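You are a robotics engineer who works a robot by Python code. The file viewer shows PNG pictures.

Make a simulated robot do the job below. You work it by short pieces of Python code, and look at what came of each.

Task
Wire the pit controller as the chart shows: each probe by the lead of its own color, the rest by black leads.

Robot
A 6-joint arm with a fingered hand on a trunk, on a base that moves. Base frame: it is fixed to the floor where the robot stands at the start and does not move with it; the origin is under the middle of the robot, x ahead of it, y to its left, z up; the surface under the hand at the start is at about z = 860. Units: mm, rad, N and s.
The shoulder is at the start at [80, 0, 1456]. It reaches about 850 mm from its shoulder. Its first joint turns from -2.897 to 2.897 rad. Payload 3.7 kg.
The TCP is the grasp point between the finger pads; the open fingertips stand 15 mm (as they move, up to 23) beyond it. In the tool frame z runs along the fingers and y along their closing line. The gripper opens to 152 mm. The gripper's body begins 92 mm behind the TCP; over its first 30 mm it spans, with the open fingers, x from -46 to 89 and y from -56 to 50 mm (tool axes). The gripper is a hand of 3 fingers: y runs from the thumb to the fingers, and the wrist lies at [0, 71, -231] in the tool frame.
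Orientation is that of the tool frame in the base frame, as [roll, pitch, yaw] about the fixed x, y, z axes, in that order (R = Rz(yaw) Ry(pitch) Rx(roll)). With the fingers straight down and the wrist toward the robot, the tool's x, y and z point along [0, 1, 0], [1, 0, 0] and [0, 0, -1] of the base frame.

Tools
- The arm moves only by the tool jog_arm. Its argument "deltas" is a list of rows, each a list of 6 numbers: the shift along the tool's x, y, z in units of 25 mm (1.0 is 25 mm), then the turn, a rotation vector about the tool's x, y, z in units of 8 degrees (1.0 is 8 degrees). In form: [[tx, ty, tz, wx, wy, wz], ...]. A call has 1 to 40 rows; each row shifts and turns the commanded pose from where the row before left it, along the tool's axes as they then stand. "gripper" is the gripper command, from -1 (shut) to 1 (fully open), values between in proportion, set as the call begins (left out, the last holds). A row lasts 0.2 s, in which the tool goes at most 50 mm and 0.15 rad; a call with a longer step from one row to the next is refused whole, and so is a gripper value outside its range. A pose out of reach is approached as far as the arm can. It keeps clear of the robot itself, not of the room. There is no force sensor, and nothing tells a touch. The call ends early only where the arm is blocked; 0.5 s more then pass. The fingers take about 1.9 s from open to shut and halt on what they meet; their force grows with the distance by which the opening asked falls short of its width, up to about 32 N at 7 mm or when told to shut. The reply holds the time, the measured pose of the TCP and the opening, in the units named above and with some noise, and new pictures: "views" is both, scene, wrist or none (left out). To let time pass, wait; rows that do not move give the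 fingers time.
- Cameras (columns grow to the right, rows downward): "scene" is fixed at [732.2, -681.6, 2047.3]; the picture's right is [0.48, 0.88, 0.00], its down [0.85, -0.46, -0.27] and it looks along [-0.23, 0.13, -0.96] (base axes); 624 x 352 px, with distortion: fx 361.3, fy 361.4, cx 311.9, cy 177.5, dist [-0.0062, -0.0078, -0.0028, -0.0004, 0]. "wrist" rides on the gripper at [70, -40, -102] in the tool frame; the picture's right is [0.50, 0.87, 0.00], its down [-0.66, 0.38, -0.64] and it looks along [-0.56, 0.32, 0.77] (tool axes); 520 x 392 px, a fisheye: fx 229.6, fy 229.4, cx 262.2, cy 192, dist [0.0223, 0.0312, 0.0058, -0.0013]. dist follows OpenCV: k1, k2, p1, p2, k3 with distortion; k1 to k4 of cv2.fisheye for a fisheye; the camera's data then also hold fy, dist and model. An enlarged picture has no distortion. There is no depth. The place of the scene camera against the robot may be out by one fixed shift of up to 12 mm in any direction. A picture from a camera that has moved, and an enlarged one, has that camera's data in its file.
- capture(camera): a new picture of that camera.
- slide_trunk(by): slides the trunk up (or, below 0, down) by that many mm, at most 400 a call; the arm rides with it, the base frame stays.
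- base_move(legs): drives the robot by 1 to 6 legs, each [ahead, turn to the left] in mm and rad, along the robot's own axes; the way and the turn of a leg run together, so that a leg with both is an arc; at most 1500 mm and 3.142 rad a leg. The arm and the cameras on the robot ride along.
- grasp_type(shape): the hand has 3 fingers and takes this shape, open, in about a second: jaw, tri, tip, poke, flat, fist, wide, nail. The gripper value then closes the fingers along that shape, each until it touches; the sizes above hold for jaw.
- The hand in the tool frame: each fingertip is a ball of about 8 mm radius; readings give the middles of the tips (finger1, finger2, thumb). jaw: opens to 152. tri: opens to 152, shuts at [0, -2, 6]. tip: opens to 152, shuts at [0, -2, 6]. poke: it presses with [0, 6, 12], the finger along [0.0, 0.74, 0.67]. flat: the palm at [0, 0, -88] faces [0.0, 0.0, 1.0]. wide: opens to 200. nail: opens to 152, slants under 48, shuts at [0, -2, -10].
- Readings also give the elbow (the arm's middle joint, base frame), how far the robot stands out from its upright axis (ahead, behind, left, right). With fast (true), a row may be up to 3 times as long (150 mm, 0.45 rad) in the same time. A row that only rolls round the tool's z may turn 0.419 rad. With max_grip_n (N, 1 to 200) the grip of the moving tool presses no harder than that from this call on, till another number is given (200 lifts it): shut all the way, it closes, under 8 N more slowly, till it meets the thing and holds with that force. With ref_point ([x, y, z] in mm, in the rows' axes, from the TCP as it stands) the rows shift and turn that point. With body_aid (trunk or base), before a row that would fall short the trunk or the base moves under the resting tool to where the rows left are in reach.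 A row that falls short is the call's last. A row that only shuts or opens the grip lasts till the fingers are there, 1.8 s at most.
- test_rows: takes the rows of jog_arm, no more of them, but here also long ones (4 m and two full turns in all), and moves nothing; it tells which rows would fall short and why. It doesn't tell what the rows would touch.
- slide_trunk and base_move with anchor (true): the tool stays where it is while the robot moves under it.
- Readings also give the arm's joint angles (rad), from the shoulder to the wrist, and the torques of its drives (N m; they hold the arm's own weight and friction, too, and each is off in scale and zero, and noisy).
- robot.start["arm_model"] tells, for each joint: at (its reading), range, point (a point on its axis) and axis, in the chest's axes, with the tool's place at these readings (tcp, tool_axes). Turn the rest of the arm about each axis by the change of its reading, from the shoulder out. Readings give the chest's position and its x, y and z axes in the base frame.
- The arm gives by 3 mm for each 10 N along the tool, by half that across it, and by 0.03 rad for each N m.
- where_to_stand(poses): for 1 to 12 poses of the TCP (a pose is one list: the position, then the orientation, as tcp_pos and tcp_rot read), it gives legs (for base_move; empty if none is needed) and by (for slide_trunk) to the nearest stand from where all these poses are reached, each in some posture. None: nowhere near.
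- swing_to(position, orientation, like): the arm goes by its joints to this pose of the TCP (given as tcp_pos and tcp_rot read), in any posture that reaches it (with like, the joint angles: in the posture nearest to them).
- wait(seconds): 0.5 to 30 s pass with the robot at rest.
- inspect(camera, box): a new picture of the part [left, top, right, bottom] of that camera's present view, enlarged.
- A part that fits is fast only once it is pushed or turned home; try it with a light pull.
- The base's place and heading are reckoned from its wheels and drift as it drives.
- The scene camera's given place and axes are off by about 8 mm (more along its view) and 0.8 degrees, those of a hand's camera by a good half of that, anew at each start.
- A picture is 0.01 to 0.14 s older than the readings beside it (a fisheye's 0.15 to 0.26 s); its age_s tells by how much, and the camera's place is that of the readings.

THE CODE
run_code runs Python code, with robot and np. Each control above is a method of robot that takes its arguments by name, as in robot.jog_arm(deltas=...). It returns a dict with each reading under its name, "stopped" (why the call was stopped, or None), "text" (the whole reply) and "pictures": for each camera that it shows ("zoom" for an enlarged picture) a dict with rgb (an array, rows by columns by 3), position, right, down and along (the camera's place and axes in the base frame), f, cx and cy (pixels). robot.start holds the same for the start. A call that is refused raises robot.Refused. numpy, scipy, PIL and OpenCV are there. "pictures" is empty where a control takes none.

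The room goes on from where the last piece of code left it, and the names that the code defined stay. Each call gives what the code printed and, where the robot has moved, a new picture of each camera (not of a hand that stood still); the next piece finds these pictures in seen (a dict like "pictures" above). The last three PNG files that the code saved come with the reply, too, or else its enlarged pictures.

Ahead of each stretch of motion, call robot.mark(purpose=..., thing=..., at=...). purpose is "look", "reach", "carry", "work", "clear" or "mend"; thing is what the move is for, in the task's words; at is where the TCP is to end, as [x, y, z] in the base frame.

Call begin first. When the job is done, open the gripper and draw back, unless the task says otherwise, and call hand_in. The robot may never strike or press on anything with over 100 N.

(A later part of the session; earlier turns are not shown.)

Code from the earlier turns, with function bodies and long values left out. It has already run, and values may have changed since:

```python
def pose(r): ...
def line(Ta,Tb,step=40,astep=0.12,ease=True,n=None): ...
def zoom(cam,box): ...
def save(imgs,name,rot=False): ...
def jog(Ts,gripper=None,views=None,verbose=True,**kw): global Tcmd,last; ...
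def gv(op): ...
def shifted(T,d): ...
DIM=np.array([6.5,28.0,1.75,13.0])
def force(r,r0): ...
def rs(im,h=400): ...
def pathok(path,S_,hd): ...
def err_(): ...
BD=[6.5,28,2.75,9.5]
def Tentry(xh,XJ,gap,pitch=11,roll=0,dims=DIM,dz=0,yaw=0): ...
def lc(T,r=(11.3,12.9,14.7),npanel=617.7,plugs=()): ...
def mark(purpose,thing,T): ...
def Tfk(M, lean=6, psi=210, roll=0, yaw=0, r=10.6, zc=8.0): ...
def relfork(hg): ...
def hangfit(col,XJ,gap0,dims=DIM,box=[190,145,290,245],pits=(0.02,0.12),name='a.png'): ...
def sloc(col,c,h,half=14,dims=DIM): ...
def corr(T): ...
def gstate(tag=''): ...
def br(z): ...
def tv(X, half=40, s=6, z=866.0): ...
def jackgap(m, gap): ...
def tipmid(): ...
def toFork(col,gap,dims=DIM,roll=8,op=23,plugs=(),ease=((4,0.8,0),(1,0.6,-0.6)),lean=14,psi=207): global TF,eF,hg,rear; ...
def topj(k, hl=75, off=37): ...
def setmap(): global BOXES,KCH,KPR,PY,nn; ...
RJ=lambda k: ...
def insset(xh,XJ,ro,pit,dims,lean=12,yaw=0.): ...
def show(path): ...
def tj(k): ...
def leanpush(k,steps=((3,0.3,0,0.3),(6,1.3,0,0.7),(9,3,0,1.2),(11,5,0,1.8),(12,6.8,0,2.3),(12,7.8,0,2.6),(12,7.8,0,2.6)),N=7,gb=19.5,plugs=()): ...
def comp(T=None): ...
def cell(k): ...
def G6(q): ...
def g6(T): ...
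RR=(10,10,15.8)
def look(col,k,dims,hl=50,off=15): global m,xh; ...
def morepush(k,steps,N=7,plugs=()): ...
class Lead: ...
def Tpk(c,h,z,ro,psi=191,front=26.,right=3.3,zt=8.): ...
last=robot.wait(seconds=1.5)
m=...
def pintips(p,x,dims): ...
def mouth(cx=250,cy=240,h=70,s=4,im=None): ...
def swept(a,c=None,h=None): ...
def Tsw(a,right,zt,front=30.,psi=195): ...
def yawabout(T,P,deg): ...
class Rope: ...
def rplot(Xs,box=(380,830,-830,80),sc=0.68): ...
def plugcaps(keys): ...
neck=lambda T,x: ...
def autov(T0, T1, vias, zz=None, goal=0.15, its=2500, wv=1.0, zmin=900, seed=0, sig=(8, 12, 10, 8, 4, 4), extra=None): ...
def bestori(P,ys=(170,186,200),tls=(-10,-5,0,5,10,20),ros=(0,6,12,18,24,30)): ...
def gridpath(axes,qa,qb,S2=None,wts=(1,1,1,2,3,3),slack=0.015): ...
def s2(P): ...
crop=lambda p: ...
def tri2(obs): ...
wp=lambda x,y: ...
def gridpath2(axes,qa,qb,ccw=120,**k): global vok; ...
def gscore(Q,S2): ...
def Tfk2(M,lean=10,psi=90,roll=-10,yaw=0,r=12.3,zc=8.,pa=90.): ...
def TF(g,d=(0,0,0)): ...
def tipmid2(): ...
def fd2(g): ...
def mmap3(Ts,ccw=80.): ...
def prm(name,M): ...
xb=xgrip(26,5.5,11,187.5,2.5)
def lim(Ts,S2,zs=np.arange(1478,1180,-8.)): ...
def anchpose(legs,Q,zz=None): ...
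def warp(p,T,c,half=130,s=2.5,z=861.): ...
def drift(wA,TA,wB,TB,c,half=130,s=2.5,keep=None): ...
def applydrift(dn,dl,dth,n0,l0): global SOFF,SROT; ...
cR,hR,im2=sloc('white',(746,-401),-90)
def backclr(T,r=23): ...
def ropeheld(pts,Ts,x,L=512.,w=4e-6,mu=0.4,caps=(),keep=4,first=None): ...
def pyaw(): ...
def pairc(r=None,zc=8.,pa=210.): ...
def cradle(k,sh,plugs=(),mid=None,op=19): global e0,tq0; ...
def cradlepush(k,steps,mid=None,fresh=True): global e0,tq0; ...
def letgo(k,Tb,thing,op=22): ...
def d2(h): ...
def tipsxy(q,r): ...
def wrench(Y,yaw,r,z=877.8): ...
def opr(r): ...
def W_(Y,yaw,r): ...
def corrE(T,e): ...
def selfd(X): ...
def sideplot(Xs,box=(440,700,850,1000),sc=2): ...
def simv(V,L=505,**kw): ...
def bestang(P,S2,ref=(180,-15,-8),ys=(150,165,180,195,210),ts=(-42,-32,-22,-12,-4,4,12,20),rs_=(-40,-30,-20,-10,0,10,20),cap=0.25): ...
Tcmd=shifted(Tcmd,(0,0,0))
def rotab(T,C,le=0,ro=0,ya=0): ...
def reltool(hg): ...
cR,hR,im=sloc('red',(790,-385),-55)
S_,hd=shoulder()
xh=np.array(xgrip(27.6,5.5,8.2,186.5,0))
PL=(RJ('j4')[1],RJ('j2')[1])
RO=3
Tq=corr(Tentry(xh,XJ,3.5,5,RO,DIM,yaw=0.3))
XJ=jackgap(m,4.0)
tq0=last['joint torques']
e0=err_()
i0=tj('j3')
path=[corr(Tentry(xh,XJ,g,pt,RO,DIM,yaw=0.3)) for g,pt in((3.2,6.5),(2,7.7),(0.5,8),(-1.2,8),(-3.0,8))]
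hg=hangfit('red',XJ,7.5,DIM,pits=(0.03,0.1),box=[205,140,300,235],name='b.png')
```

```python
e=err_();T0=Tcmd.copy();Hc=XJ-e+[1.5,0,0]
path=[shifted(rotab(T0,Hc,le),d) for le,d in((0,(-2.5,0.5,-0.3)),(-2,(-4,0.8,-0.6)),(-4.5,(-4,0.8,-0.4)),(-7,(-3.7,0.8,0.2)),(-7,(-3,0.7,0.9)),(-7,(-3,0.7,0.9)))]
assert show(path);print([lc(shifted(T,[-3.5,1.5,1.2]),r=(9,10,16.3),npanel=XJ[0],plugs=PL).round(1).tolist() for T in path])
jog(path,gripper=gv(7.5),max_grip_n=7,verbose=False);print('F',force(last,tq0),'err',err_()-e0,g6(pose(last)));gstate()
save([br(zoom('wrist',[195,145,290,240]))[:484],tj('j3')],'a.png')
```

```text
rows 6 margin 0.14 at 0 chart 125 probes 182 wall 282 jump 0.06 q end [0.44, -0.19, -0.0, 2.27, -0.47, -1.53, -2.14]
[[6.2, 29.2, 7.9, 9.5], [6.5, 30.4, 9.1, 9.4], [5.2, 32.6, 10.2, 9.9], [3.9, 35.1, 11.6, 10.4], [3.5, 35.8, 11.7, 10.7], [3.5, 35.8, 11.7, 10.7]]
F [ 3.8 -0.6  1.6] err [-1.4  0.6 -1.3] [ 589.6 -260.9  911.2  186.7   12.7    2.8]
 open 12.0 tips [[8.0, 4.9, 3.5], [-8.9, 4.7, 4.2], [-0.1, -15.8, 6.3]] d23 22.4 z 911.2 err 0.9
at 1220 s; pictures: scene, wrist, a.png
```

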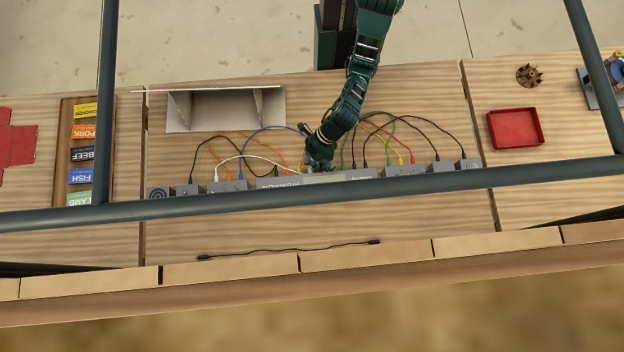

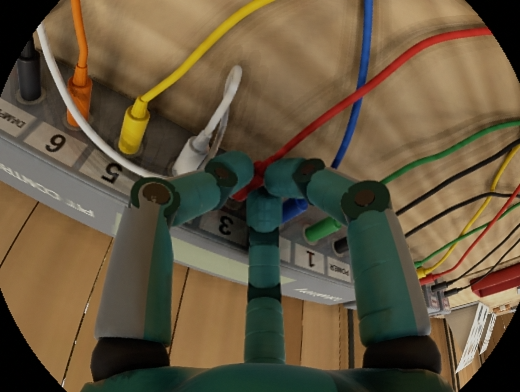

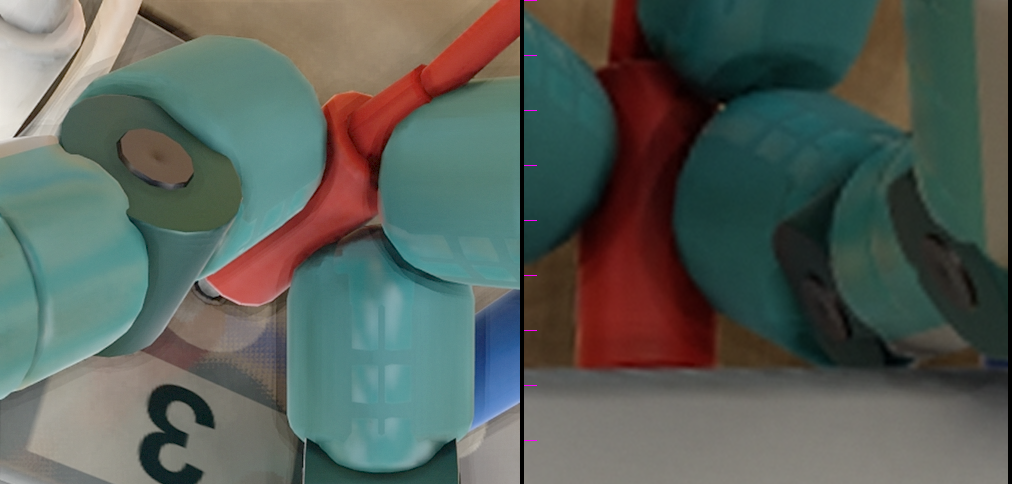

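```python
morepush('j3',((1.5,-0.2,0.3),(3,-0.5,0.6),(4,-0.7,0.8),(4,-0.7,0.8)),N=7,plugs=PL)
for le,ro in((9,3),(9,0),(7,3)):
    Ts=[Tfk(XJ+[-g_,0,-3],le,205,ro,PY,r=12.3) for g_ in(51,34,22)];m_,cc,cp,cw,q,j=pathok(Ts,S_,hd);print(le,ro,m_.round(2),q[:,1].round(2),[lc(T,r=[r_]*3,npanel=XJ[0],plugs=PL).round(1).tolist() for T,r_ in zip(Ts[:2],(19.6,11))])
```

```text
F [ 7.2 -1.8  3.6] err [-5.6 -0.6 -1.1] [ 3.6 36.3 11.1 12.5]
 open 11.3 tips [[7.4, 4.6, 3.8], [-8.8, 5.0, 4.8], [-0.1, -15.8, 6.3]] d23 22.6 z 912.2 err 1.1
9 3 [0.1 0.2 0.2] [-0.3 -0.2 -0.2] [[24.5, 28.6, 12.0, 10.3], [11.8, 29.9, 9.7, 9.8]]
9 0 [0.1 0.2 0.2] [-0.3 -0.2 -0.2] [[24.0, 28.5, 13.4, 9.5], [11.2, 29.8, 11.2, 8.9]]
7 3 [0.2 0.2 0.2] [-0.2 -0.2 -0.2] [[22.8, 29.5, 11.4, 9.9], [10.2, 30.5, 9.5, 9.7]]
at 1221 s; pictures: scene, wrist, a.png
```

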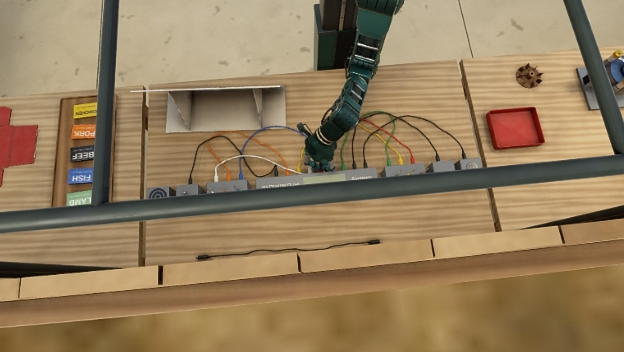

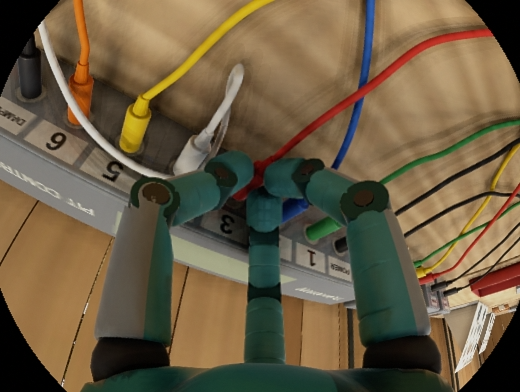

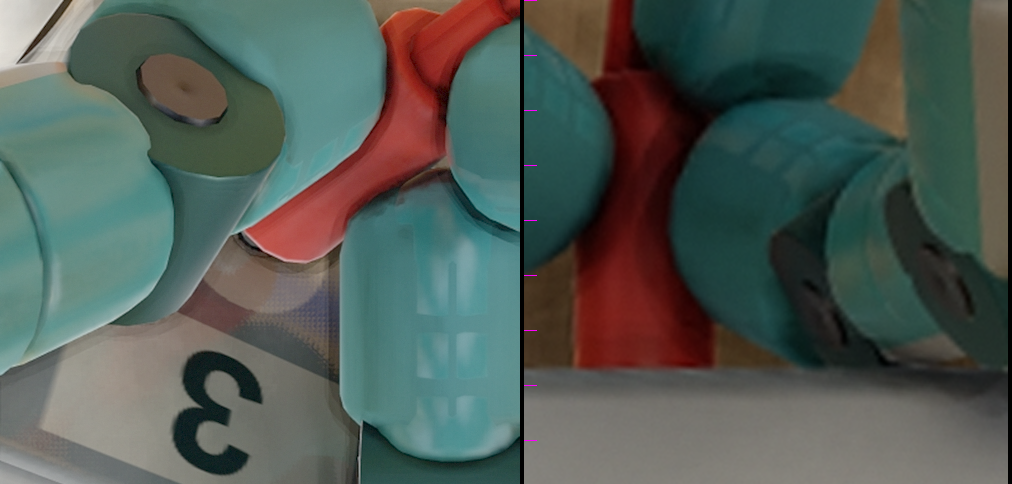

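```python
XJ=np.array([623.6,-266.6,901.7])
toFork('red',6.2,DIM,roll=2,op=23,plugs=PL,ease=((2,0,0),(1,0,0)),lean=8,psi=205)
hg=hangfit('red',XJ+[-1,-0.5,0],5.8,DIM,pits=(0.03,0.08),box=[190,160,270,240]);relfork(hg);print(tipmid(),tipmid()-hg['rear'])
save([tj('j3'),rs(tv((585,-268),30,8,z=900),484)],'b.png');print((comp()*100).round(0))
```

```text
rows 8 margin 0.16 at 7 chart 117 probes 183 wall 283 jump 0.10 q end [0.55, -0.26, -0.0, 2.32, -0.3, -1.38, -2.53]
[[-3.1 -2.2  0.7  6.5 11.9 17.  21.6 23.7]
 [34.6 34.6 34.8 34.9 34.6 33.8 32.4 31.6]
 [ 8.2  8.6  9.3 11.3 12.6 13.4 13.5 13.3]
 [ 8.   7.7  7.8  7.4  6.9  8.1 10.  11. ]]
stopped None | tcp(t) [ 565.3 -266.   907.1] err(t) [-2.9  1.5  1. ] roterr deg [0.1 0.2 0.2] open 23.3 t 1224.7
hole [ 623.6 -266.8  901.2] gap 7.6 yaw 0.6 pitch 3.1 rear [ 588.  -267.2  899.2] (21, 0.07)
pair vs rear face: axial -12.0 left 0.8 up 1.9 pair [ 575.9 -266.6  900.5]
[ 623.6 -266.6  901.7] [ 575.8 -266.4  902.2]
hole [ 622.9 -266.8  901.3] gap 7.3 yaw 0.9 pitch 3.0 rear [ 587.7 -267.3  899.5] (23, 0.13)
pair vs rear face: axial -11.7 left 1.0 up 1.6 pair [ 575.9 -266.6  900.5]
[ 575.8 -266.4  902.2] [-11.9   0.9   2.7]
[[ 58.  -9.  18.]
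 [ -9.  42. -13.]
 [ 18. -13.   8.]]
at 1225 s; pictures: scene, wrist, a.png, b.png
```

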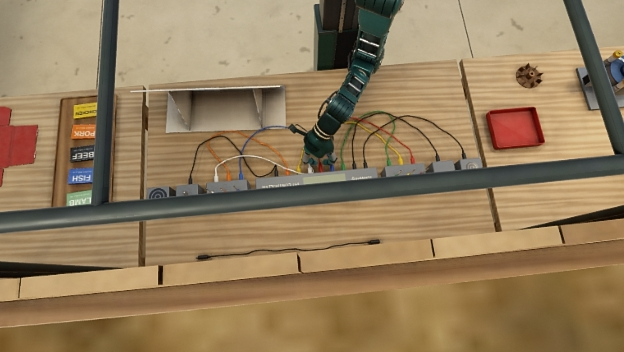

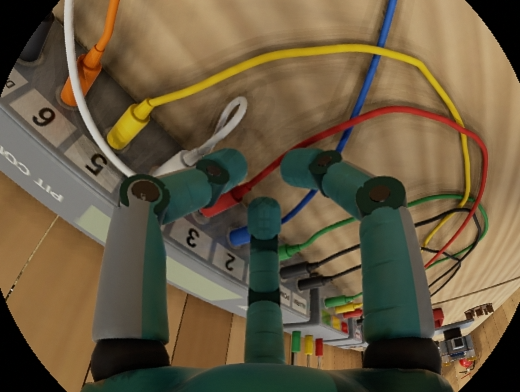

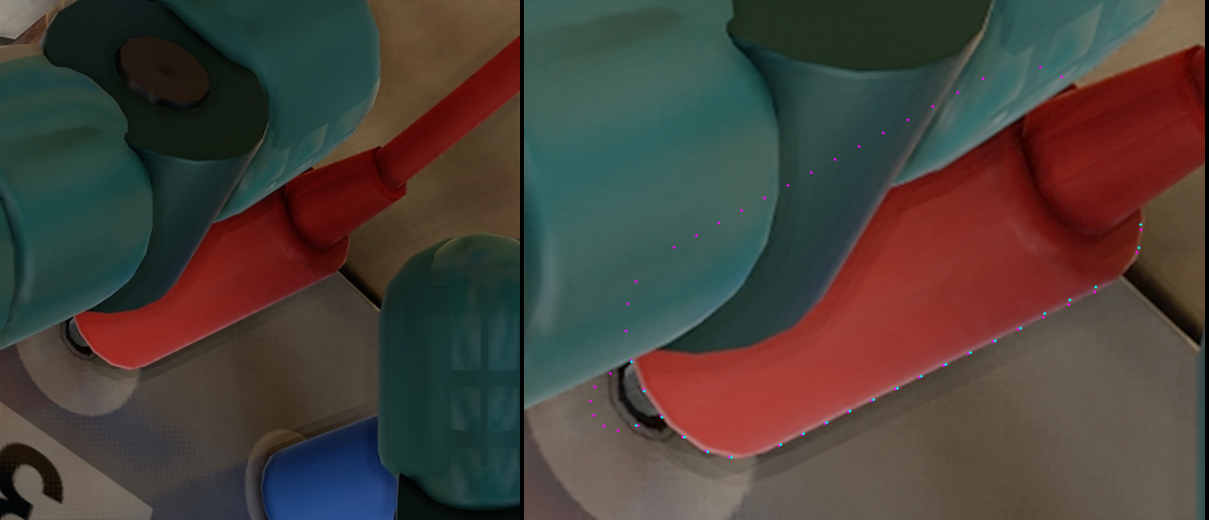

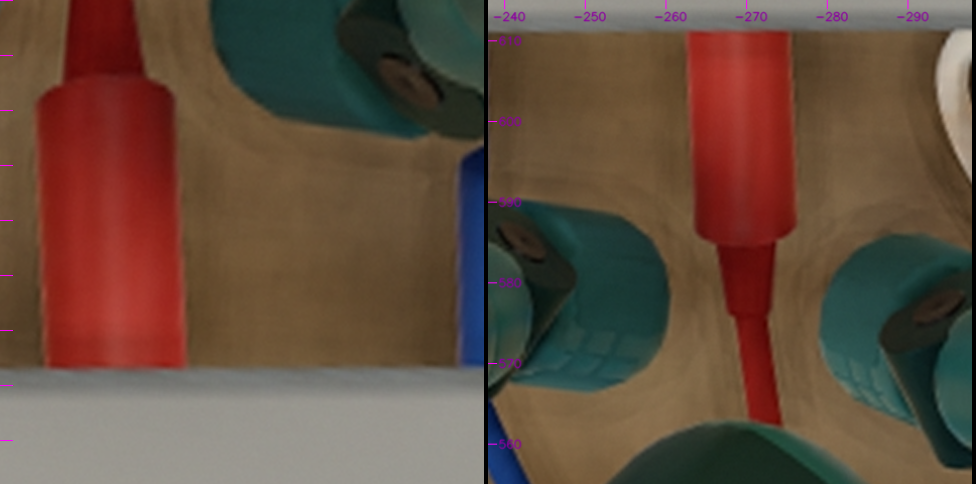

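```python
cradle('j3',(6.2,-0.7,-4.6),PL,op=19)
```

```text
rows 3 margin 0.16 at 0 chart 122 probes 197 wall 295 jump 0.01 q end [0.54, -0.25, -0.0, 2.29, -0.31, -1.37, -2.51]
[[22.8, 29.0, 12.2, 11.0], [19.8, 27.0, 9.2, 8.8], [17.8, 26.0, 7.5, 7.3]]
 open 8.6 tips [[6.7, 3.2, 2.9], [-8.6, 4.7, 4.2], [-0.1, -11.3, 5.5]] d23 18.2 z 901.8 err 0.3
[ 578.9 -268.2  897.7] [ 1.2 -1.  -1.4] [ 1.5 -0.6 -0.7]
at 1227 s; pictures: scene, wrist, a.png
```

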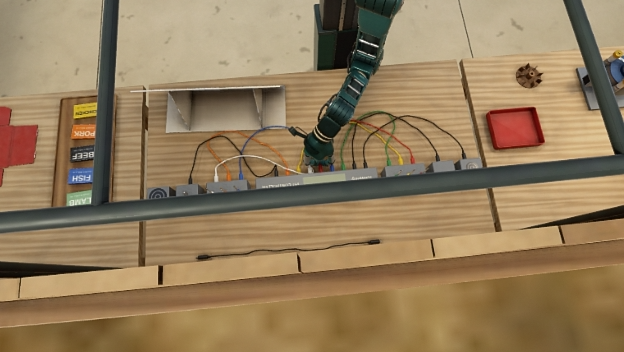

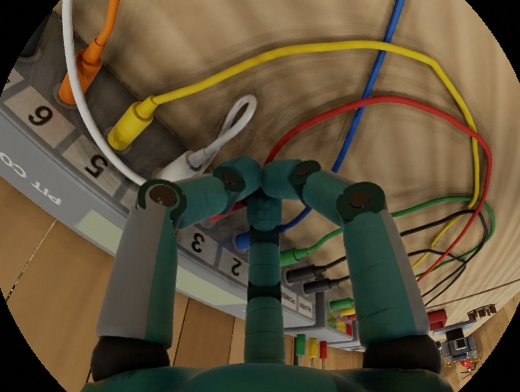

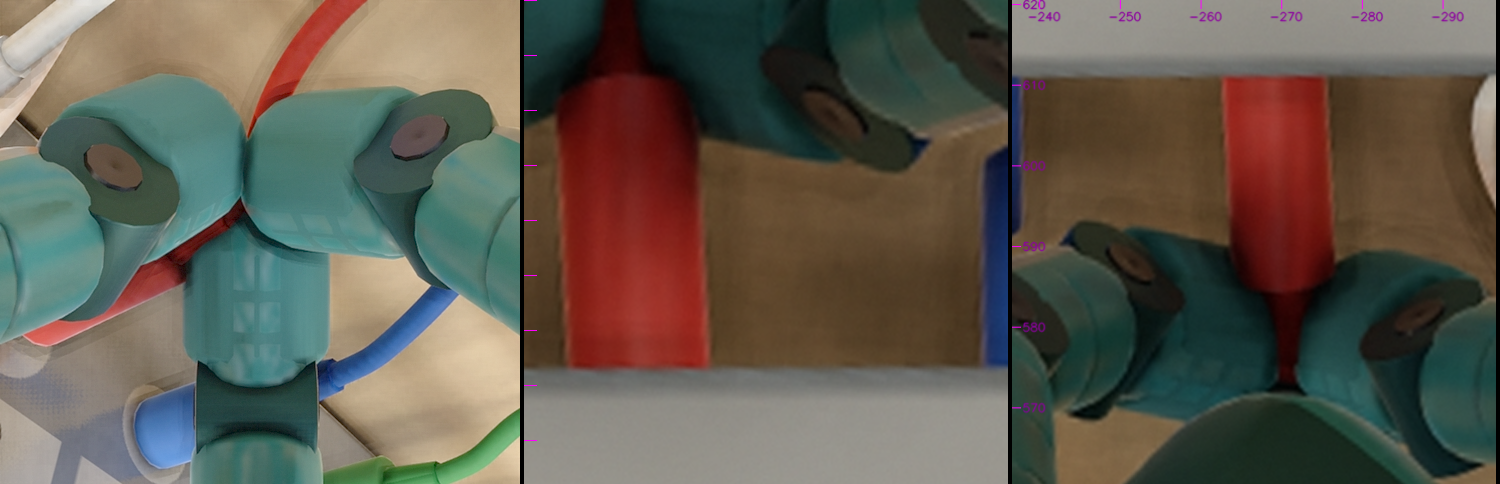

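```python
cradlepush('j3',((1,0.3,1.0),(3,0.4,1.9),(6,0.2,2.7),(9.5,-0.1,3.5),(13,-0.4,4.2),(16.5,-0.7,4.8),(16.5,-0.7,4.8)))
```

```text
rows 7 margin 0.17 at 0 chart 127 probes 190 wall 278 jump 0.01 q end [0.5, -0.2, -0.0, 2.27, -0.33, -1.4, -2.49]
F [21.3 -0.7  1.9] err [-12.8   1.1  -1.2] tips [ 578.9 -268.2  897.7] [ 583.  -268.1  901.4] [[6.7, 3.2, 2.9], [-9.1, 3.8, 3.9], [-0.1, -11.3, 5.5]]
at 1229 s; pictures: scene, wrist, a.png
```

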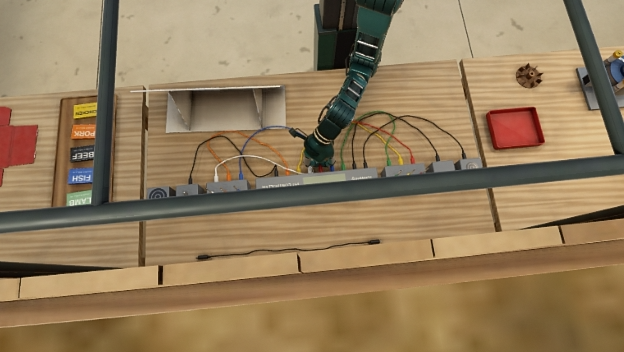

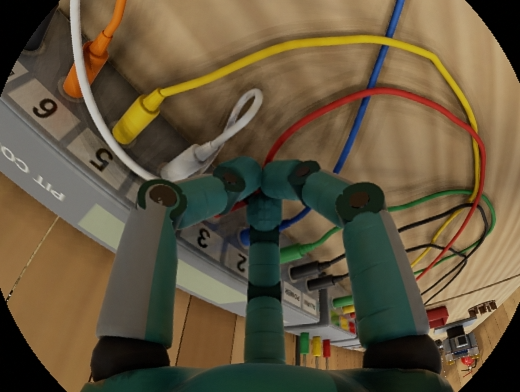

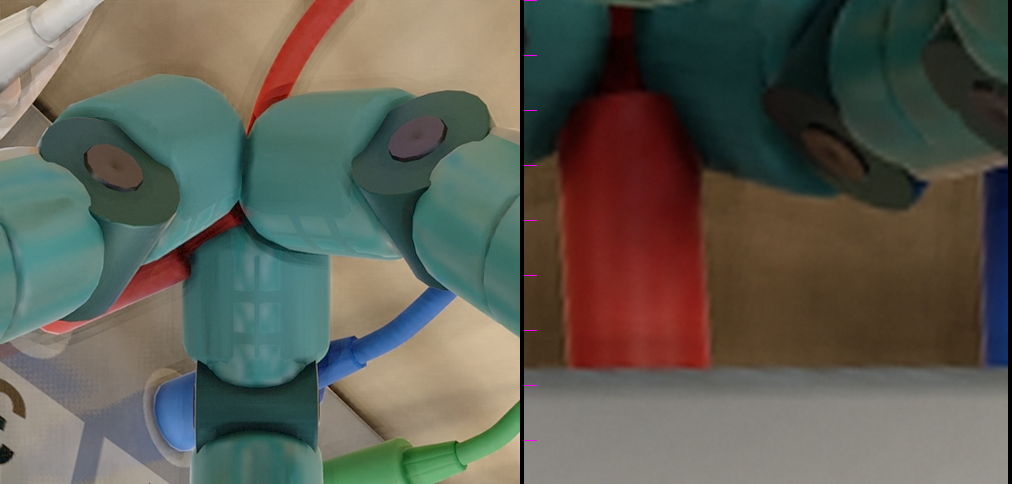

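```python
cradlepush('j3',((-0.5,1.2,-0.7),(-1,2.4,-1.4),(-1,3.2,-1.9),(-1,3.2,-1.9)),fresh=False)
```

```text
rows 4 margin 0.23 at 2 chart 139 probes 187 wall 279 jump 0.00 q end [0.48, -0.19, -0.0, 2.25, -0.35, -1.4, -2.46]
F [14.8  0.4 -0.3] err [-8.  -0.4 -0.6] tips [ 583.  -268.1  901.4] [ 586.8 -266.4  900.1] [[6.7, 3.2, 2.9], [-9.1, 3.8, 3.9], [-0.1, -11.3, 5.5]]
at 1230 s; pictures: scene, wrist, a.png
```

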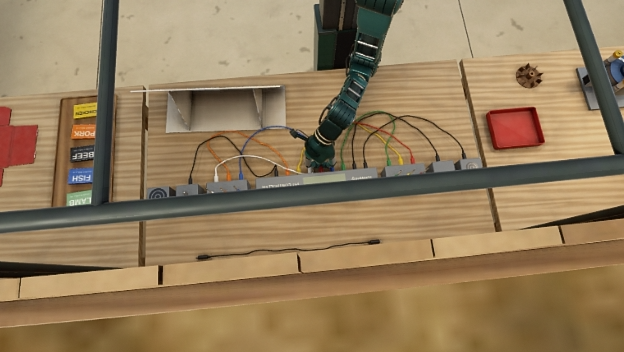

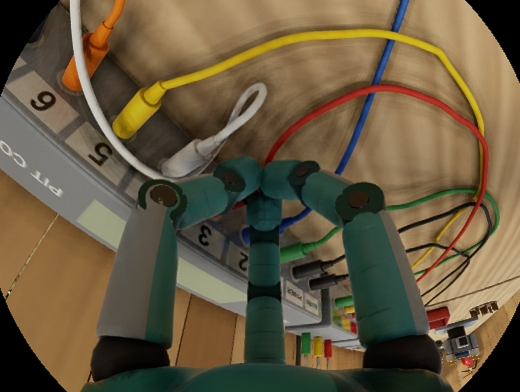

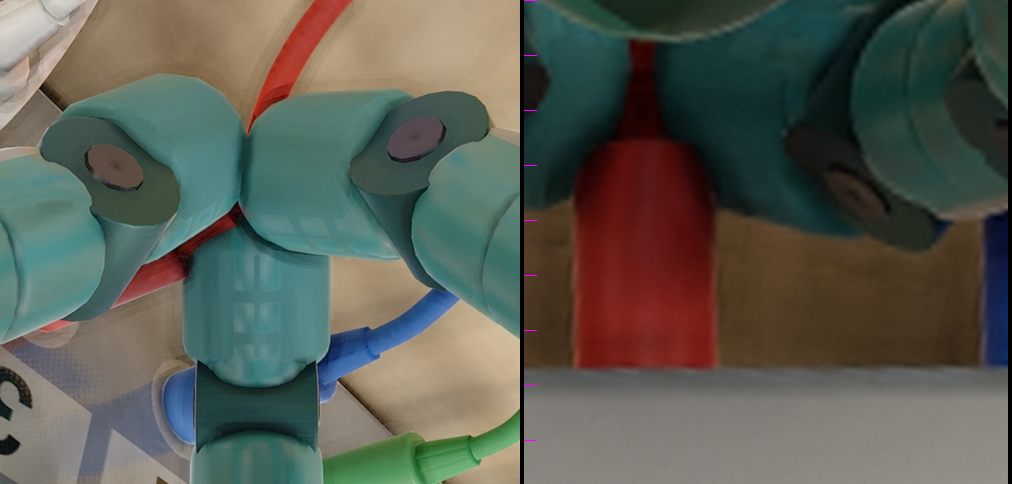

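```python
cradlepush('j3',((1.5,-0.1,0.3),(3,-0.2,0.6),(4.2,-0.3,0.9),(4.2,-0.3,0.9)),fresh=False)
cR,hR,im=sloc('black',(850,-671),-90,BD);cL,hL,im2=sloc('black',(852,-120),88,BD)
save([im,im2],'c.png')
save([tv((800,-660),90,4),tv((800,-140),90,4)],'b.png')
```

```text
rows 4 margin 0.23 at 0 chart 140 probes 186 wall 275 jump 0.00 q end [0.47, -0.19, -0.0, 2.26, -0.35, -1.41, -2.46]
F [19.3  1.7  2.2] err [-11.7   0.   -1.8] tips [ 586.8 -266.4  900.1] [ 587.2 -266.3  899.8] [[6.7, 3.2, 2.9], [-9.1, 3.8, 3.9], [-0.1, -11.3, 5.5]]
Traceback (most recent call last):
  File "code813", line 2, in <module>
    cR,hR,im=sloc('black',(850,-671),-90,BD);cL,hL,im2=sloc('black',(852,-120),88,BD)
             ~~~~^^^^^^^^^^^^^^^^^^^^^^^^^^^
  File "code253", line 4, in sloc
    c_,h_,im=_sloc(col,c,h-np.degrees(SROT),half,dims,off=soff(c));return c_,h_+np.degrees(SROT),im
             ~~~~~^^^^^^^^^^^^^^^^^^^^^^^^^^^^^^^^^^^^^^^^^^^^^^^^
  File "code98", line 5, in sloc
    p=zoomat('scene',[c[0],c[1],867],half);z=TZ+dims[0]
  File "code59", line 21, in zoomat
    hx=half if cam=='wrist' else half*624/352
                                 ~~~~~~~~^~~~
TypeError: unsupported operand type(s) for /: 'list' and 'int'
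at 1231 s; pictures: scene, wrist, a.png
```

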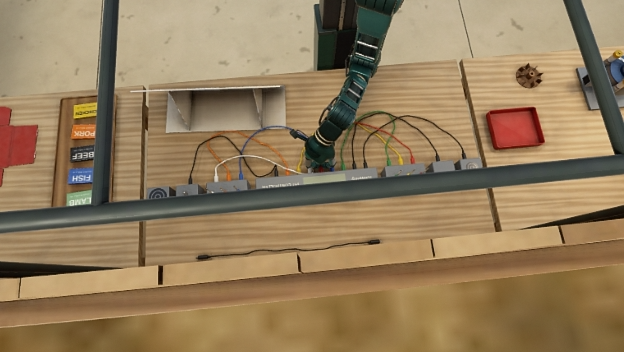

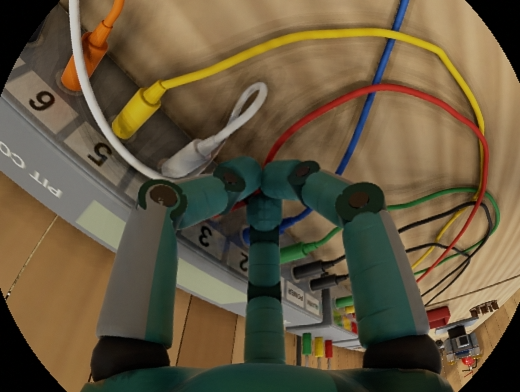

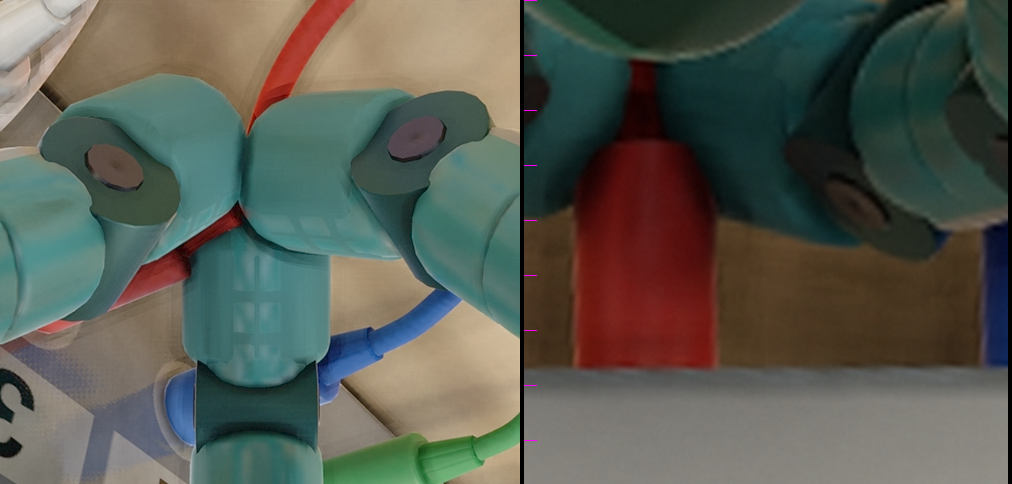

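```python
Tb=G6([590,-285,965,200,4,0]);print(gscore([g6(Tb)],S_))
letgo('j3',Tb,'red lead plug in jack 3',op=21)
cR,hR,im=sloc('black',(850,-671),-90,dims=BD);cL,hL,im2=sloc('black',(852,-120),88,dims=BD)
save([topj('j4',hl=90,off=0)],'c.png')
save([tv((800,-660),90,4),tv((800,-140),90,4)],'b.png')
```

```text
[0.2]
rows 6 margin 0.19 at 3 chart 107 probes 197 wall 271 jump 0.08 q end [0.48, -0.04, -0.0, 2.37, -0.44, -1.72, -2.56]
[-4. -3. -5.  1. 11. 16.]
stopped None | tcp(t) [ 588.1 -283.1  965.2] err(t) [-1.9  1.9  0.2] roterr deg [ 0.  -0.2 -0.1] open 21.3 t 1234.7
black scene centre [ 849.2 -671.8] heading -90.0 (40, 0.25) (region [ 847.8 -671.5] -93.3 )
black scene centre [ 850.6 -116.6] heading 90.1 (41, 0.29) (region [ 849.4 -117.2] 91.7 )
at 1235 s; pictures: scene, wrist, c.png, b.png
```

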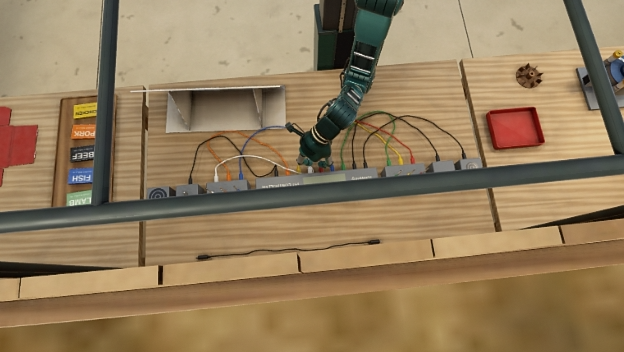

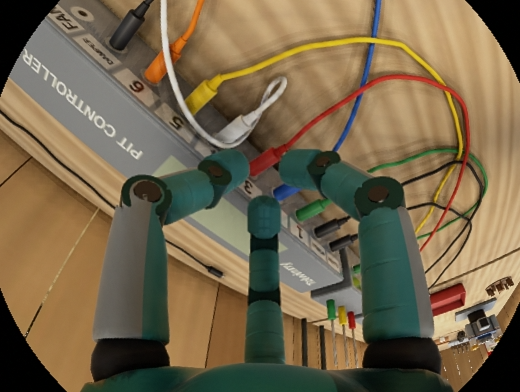

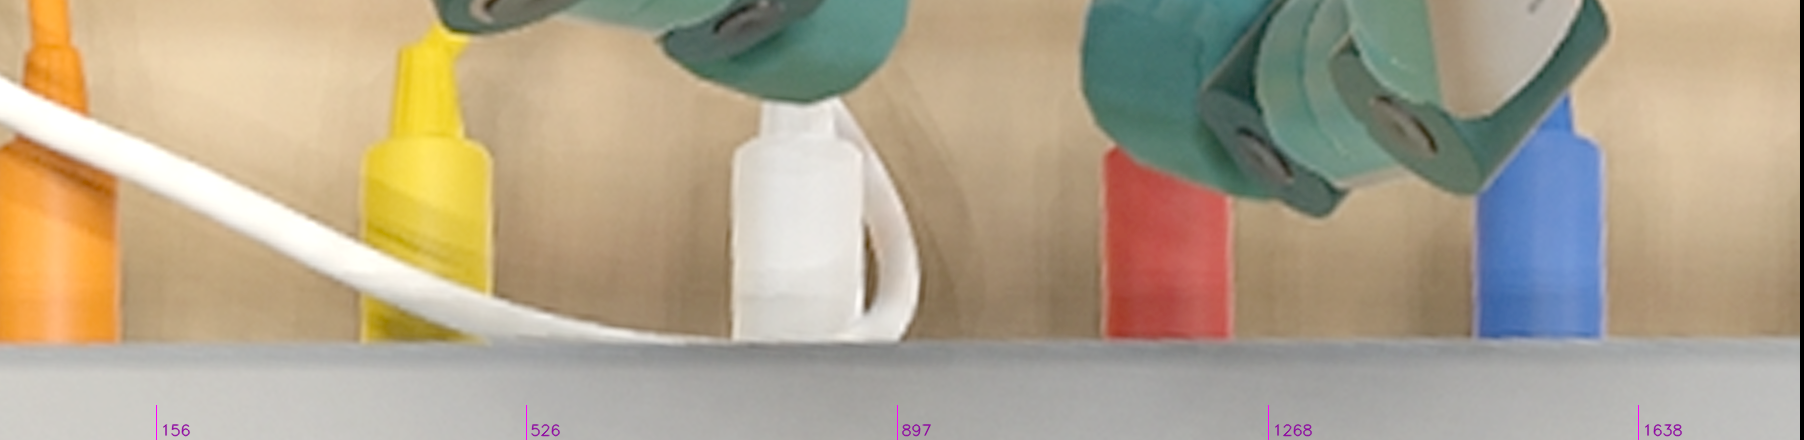

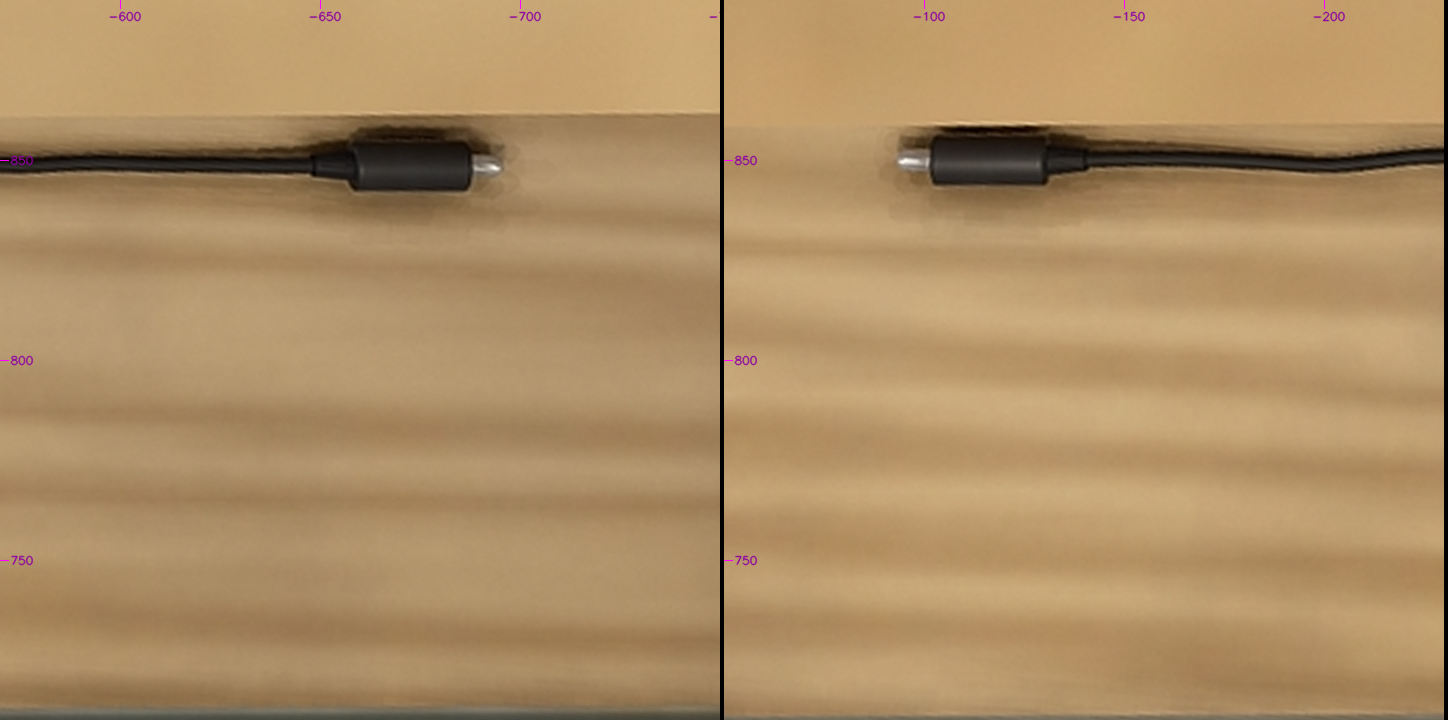

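```python
XF=RJ('F')+[0,0,1];XB=RJ('Fbox')+[0,0,1];print(XF,XB,S_)
for S2 in (tuple(S_[:2]),(349,-260),(349,-230)):
    print('stand',S2)
    print(' F entry',[(ro,lim(insset(xb,XF,ro,4.5,BD,lean=11),S2)) for ro in(-5,0,5,10)])
    print(' F fork205',[((le,ro),lim([Tfk(XF+[-g_,0,-3],le,205,ro,PY,r=12.3) for g_ in(48,34,22)],S2)) for le,ro in((10,5),(8,0),(6,0),(8,-5))])
    print(' Fbox entry',[(ro,lim(insset(xb,XB,ro,4.5,BD,lean=11),S2)) for ro in(-5,0,5,10)])
    print(' Fbox fork205',[((le,ro),lim([Tfk(XB+[-g_,0,-3],le,205,ro,PY,r=12.3) for g_ in(48,34,22)],S2)) for le,ro in((10,5),(8,0),(6,0),(8,-5))])
    for n_ in(850,835,820,805):
        print('  L n',n_,' | '.join('h%d '%h+lim([Tpk((n_,-120),h,867.1,0,190,26.3,3.3,zt) for zt in(7,25)],S2) for h in(90,80,70,60,50,40)))
    for c0 in((790,-560),(775,-540),(760,-520)):
        print('  R',c0,' | '.join('h%d '%h+lim([Tpk(c0,h,867.1,0,190,26.3,3.3,zt) for zt in(7,25)],S2) for h in(-70,-60,-50,-40)))
```

```text
[ 620.2 -453.6  901.3] [ 617.1 -788.7  901.3] [ 338.4 -115.1 1378.7]
stand (np.float64(338.3561159003502), np.float64(-115.14690326802986))
 F entry [(-5, '0.43q2@1398'), (0, '0.44q7@1446'), (5, '0.37ch@1390'), (10, '0.33q7@1350')]
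 F fork205 [((10, 5), '0.07q7@1214'), ((8, 0), '0.03q7@1198'), ((6, 0), '0.03q7@1478'), ((8, -5), '0.04q7@1478')]
 Fbox entry [(-5, '-9.00q1@1478'), (0, '-9.00q1@1478'), (5, '-9.00q1@1478'), (10, '-9.00q1@1478')]
 Fbox fork205 [((10, 5), '-9.00q1@1478'), ((8, 0), '-9.00q1@1478'), ((6, 0), '-9.00q1@1478'), ((8, -5), '-9.00q1@1478')]
  L n 850 h90 -0.62wl@1478 | h80 -0.15wl@1478 | h70 0.10q7@1478 | h60 0.38q7@1478 | h50 0.55wl@1462 | h40 0.58wl@1446
  L n 835 h90 -0.12wl@1478 | h80 -0.09q7@1478 | h70 0.09q7@1478 | h60 0.36q7@1478 | h50 0.60ex@1478 | h40 0.73q7@1438
  L n 820 h90 0.19q7@1478 | h80 -0.09q7@1478 | h70 0.08q7@1478 | h60 0.35q7@1478 | h50 0.59q7@1478 | h40 0.75q7@1454
  L n 805 h90 0.19q7@1478 | h80 -0.08q7@1478 | h70 0.08q7@1478 | h60 0.34q7@1478 | h50 0.58q7@1478 | h40 0.74ex@1478
  R (790, -560) h-70 -9.00q1@1478 | h-60 -9.00q1@1478 | h-50 -9.00q1@1478 | h-40 -9.00q1@1478
  R (775, -540) h-70 -9.00q1@1478 | h-60 -9.00q1@1478 | h-50 0.12ex@1182 | h-40 -0.04pr@1262
  R (760, -520) h-70 0.04q6@1182 | h-60 0.15q6@1230 | h-50 0.26q6@1262 | h-40 0.09pr@1326
stand (349, -260)
 F entry [(-5, '0.17q4@1342'), (0, '0.20q4@1350'), (5, '0.19ch@1350'), (10, '0.17ch@1334')]
 F fork205 [((10, 5), '0.13q4@1326'), ((8, 0), '0.17ch@1350'), ((6, 0), '0.21ch@1358'), ((8, -5), '0.17q2@1350')]
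 Fbox entry [(-5, '0.09q7@1470'), (0, '0.09q7@1454'), (5, '0.10q7@1438'), (10, '0.10q7@1422')]
 Fbox fork205 [((10, 5), '0.09q7@1446'), ((8, 0), '0.09q7@1470'), ((6, 0), '0.04q7@1470'), ((8, -5), '0.06q7@1478')]
  L n 850 h90 -0.62wl@1478 | h80 -0.15wl@1478 | h70 0.35wl@1478 | h60 0.50wl@1454 | h50 0.55wl@1438 | h40 0.58wl@1414
  L n 835 h90 -0.12wl@1478 | h80 0.28q7@1478 | h70 0.54q7@1478 | h60 0.69ex@1446 | h50 0.75ex@1422 | h40 0.67q6@1422
  L n 820 h90 0.01q7@1478 | h80 0.28q7@1478 | h70 0.53q7@1478 | h60 0.70q7@1454 | h50 0.76ex@1438 | h40 0.69q6@1438
  L n 805 h90 0.02q7@1478 | h80 0.29q7@1478 | h70 0.53q7@1478 | h60 0.73ex@1470 | h50 0.77q6@1446 | h40 0.70ex@1454
  R (790, -560) h-70 0.08q6@1326 | h-60 0.16q6@1342 | h-50 0.25q6@1358 | h-40 0.36q6@1374
  R (775, -540) h-70 0.11ex@1374 | h-60 0.19ex@1390 | h-50 0.29q6@1398 | h-40 -0.04pr@1446
  R (760, -520) h-70 0.13q6@1406 | h-60 0.23q6@1422 | h-50 0.31q6@1430 | h-40 0.09pr@1470
stand (349, -230)
 F entry [(-5, '0.21q4@1342'), (0, '0.25q2@1358'), (5, '0.27q4@1350'), (10, '0.24ch@1342')]
 F fork205 [((10, 5), '0.18q7@1326'), ((8, 0), '0.22q7@1366'), ((6, 0), '0.23ch@1390'), ((8, -5), '0.22q4@1350')]
 Fbox entry [(-5, '0.07q7@1438'), (0, '0.07q7@1422'), (5, '0.07q7@1406'), (10, '0.01ex@1374')]
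 Fbox fork205 [((10, 5), '0.08ex@1398'), ((8, 0), '0.07q7@1422'), ((6, 0), '0.03q7@1422'), ((8, -5), '0.10q7@1446')]
  L n 850 h90 -0.62wl@1478 | h80 -0.15wl@1478 | h70 0.35wl@1478 | h60 0.50wl@1470 | h50 0.55wl@1454 | h40 0.58wl@1430
  L n 835 h90 -0.12wl@1478 | h80 0.18q7@1478 | h70 0.45q7@1478 | h60 0.65q7@1462 | h50 0.78ex@1430 | h40 0.71q6@1430
  L n 820 h90 -0.09q7@1478 | h80 0.19q7@1478 | h70 0.44q7@1478 | h60 0.67ex@1478 | h50 0.79q7@1438 | h40 0.73ex@1446
  L n 805 h90 -0.08q7@1478 | h80 0.19q7@1478 | h70 0.44q7@1478 | h60 0.67q7@1478 | h50 0.76q2@1462 | h40 0.73ex@1462
  R (790, -560) h-70 0.06q6@1286 | h-60 0.15q6@1310 | h-50 0.26ex@1334 | h-40 0.35q6@1342
  R (775, -540) h-70 0.10q6@1342 | h-60 0.19q6@1358 | h-50 0.29q6@1374 | h-40 -0.04pr@1422
  R (760, -520) h-70 0.13ex@1390 | h-60 0.22q6@1398 | h-50 0.32ex@1414 | h-40 0.09pr@1454
at 1235 s; pictures: none, as the robot has not moved
```

```python
for psi in(205,202,200):
    print(psi,[(le,ro,[pathok([Tfk(XF+[-g_,0,-3],le,psi,ro,PY,r=12.3) for g_ in(48,34,22)],np.r_[S_[:2],zz],hd)[0].min().round(2) for zz in(1340,1380,1420,1478)],pathok([Tfk(XF+[-g_,0,-3],le,psi,ro,PY,r=12.3) for g_ in(48,34,22)],np.r_[S_[:2],1400],hd)[1].min().round(0)) for le,ro in((10,5),(12,0),(12,-8),(7,0))])
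for l_ in(-260,-290,-320,-350,-380,-410):
  for n_ in (349,):
    S2=(n_,l_)
    print(S2,'entry',[lim(insset(xb,XB,ro,4.5,BD,lean=11),S2) for ro in(-5,0,5,10)],'fork',[lim([Tfk(XB+[-g_,0,-3],le,205,ro,PY,r=12.3) for g_ in(48,34,22)],S2) for le,ro in((10,5),(8,0),(12,-8))],'R',[lim([Tpk(c0,h,867.1,0,190,26.3,3.3,zt) for zt in(7,25)],S2) for c0,h in(((790,-560),-65),((775,-540),-58))])
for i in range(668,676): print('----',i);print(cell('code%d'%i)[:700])
```

```text
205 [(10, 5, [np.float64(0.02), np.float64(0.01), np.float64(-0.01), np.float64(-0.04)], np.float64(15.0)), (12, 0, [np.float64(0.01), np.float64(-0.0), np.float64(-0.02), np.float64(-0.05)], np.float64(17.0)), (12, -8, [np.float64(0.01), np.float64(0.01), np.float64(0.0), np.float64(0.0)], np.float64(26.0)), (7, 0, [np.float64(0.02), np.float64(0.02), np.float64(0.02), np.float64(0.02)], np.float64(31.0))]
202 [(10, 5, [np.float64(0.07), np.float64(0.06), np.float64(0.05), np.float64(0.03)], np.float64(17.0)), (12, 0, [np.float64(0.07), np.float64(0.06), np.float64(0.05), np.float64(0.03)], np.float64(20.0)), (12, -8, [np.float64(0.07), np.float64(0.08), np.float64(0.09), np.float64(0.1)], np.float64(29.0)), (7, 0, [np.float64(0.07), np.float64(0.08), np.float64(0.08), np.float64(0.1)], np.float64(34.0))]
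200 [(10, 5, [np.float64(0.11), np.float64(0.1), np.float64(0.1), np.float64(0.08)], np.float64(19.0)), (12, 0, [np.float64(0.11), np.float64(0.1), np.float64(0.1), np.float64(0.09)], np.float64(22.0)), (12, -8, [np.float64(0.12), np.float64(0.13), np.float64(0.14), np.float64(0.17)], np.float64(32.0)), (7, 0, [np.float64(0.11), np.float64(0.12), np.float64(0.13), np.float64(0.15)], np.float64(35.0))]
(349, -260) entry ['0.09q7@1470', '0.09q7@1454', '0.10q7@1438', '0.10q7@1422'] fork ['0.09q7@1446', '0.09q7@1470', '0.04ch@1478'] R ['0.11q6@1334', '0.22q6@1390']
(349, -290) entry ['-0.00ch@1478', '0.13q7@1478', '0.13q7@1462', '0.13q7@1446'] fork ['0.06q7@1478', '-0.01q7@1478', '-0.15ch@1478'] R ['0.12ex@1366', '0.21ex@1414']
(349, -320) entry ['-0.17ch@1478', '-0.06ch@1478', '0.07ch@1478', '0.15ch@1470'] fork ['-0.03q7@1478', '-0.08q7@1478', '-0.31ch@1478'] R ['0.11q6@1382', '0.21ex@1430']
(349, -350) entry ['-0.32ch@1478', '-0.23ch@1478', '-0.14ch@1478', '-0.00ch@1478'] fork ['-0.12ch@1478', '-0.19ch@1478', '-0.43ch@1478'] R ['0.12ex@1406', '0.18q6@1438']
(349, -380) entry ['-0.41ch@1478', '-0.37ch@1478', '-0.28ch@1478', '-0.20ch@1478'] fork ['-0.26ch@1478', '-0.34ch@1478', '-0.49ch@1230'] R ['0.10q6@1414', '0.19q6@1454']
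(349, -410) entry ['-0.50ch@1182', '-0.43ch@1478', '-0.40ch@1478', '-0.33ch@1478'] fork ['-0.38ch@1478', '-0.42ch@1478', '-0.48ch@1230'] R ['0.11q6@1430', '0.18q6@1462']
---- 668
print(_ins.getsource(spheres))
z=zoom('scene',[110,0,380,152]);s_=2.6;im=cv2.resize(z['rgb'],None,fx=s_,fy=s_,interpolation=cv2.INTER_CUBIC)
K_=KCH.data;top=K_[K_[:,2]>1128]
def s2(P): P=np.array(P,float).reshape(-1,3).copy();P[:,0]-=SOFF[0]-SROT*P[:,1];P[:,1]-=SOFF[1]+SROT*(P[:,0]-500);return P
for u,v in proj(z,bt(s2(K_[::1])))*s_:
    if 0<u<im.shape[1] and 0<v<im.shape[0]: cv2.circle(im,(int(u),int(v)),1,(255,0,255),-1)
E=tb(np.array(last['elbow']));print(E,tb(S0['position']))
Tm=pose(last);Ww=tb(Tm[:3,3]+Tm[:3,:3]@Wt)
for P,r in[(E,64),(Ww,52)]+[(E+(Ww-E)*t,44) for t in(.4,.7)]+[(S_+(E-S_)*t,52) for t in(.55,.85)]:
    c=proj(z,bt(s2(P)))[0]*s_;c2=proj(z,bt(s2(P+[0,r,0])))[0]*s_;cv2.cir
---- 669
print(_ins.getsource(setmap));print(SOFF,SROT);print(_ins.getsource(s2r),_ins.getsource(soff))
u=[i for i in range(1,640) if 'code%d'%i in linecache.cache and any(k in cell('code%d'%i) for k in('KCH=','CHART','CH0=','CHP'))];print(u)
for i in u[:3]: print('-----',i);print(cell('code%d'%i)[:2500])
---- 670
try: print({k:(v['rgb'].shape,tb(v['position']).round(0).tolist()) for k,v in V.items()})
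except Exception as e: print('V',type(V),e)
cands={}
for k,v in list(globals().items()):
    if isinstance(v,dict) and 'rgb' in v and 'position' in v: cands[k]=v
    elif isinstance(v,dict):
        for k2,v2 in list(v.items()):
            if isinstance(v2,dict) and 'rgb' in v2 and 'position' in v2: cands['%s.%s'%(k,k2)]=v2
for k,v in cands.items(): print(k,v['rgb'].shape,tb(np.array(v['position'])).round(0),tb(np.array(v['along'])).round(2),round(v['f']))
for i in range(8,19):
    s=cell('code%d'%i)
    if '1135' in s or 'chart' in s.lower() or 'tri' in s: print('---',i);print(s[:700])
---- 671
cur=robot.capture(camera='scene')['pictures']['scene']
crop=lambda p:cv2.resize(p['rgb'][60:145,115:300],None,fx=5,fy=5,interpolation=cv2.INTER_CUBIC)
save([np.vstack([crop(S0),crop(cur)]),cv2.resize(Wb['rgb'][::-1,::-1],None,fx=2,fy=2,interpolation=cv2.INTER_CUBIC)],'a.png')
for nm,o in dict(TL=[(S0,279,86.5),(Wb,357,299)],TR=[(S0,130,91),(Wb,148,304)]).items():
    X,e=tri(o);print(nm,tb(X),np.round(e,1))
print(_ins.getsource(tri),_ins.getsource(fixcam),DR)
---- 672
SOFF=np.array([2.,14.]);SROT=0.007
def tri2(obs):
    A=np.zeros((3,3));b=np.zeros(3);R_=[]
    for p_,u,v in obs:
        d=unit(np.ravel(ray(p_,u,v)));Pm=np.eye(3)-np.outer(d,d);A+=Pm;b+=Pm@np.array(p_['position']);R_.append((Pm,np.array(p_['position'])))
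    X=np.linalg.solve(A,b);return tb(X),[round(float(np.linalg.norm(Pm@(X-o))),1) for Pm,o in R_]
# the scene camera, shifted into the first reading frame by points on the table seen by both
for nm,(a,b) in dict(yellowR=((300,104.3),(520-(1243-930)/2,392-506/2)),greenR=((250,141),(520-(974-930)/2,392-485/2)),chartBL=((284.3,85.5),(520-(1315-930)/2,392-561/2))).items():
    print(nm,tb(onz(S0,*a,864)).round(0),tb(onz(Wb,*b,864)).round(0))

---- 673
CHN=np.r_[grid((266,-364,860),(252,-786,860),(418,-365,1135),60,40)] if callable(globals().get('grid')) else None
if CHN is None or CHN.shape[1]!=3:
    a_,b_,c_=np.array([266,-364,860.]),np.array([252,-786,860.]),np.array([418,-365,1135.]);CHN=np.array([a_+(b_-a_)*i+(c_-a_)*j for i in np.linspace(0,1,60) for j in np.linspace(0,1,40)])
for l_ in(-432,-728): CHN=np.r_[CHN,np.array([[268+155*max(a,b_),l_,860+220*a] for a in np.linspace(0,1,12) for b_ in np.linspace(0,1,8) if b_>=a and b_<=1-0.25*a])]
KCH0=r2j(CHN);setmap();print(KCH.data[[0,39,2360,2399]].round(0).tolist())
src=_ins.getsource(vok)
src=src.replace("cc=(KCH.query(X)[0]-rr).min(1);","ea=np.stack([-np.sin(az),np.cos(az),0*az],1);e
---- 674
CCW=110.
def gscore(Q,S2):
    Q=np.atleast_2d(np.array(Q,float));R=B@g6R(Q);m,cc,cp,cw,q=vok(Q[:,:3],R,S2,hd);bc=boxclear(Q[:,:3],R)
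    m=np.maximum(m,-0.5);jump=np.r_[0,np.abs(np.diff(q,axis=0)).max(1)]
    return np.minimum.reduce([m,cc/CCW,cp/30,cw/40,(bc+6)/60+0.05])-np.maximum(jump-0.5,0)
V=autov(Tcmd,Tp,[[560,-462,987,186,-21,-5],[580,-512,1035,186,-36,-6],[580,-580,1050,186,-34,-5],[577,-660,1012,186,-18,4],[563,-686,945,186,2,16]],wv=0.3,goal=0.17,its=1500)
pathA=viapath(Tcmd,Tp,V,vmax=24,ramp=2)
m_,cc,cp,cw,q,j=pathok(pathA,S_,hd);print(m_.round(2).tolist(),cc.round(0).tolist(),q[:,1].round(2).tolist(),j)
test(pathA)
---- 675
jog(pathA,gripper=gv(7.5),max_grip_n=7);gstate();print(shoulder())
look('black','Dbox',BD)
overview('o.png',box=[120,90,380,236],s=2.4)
at 1235 s; pictures: none, as the robot has not moved
```

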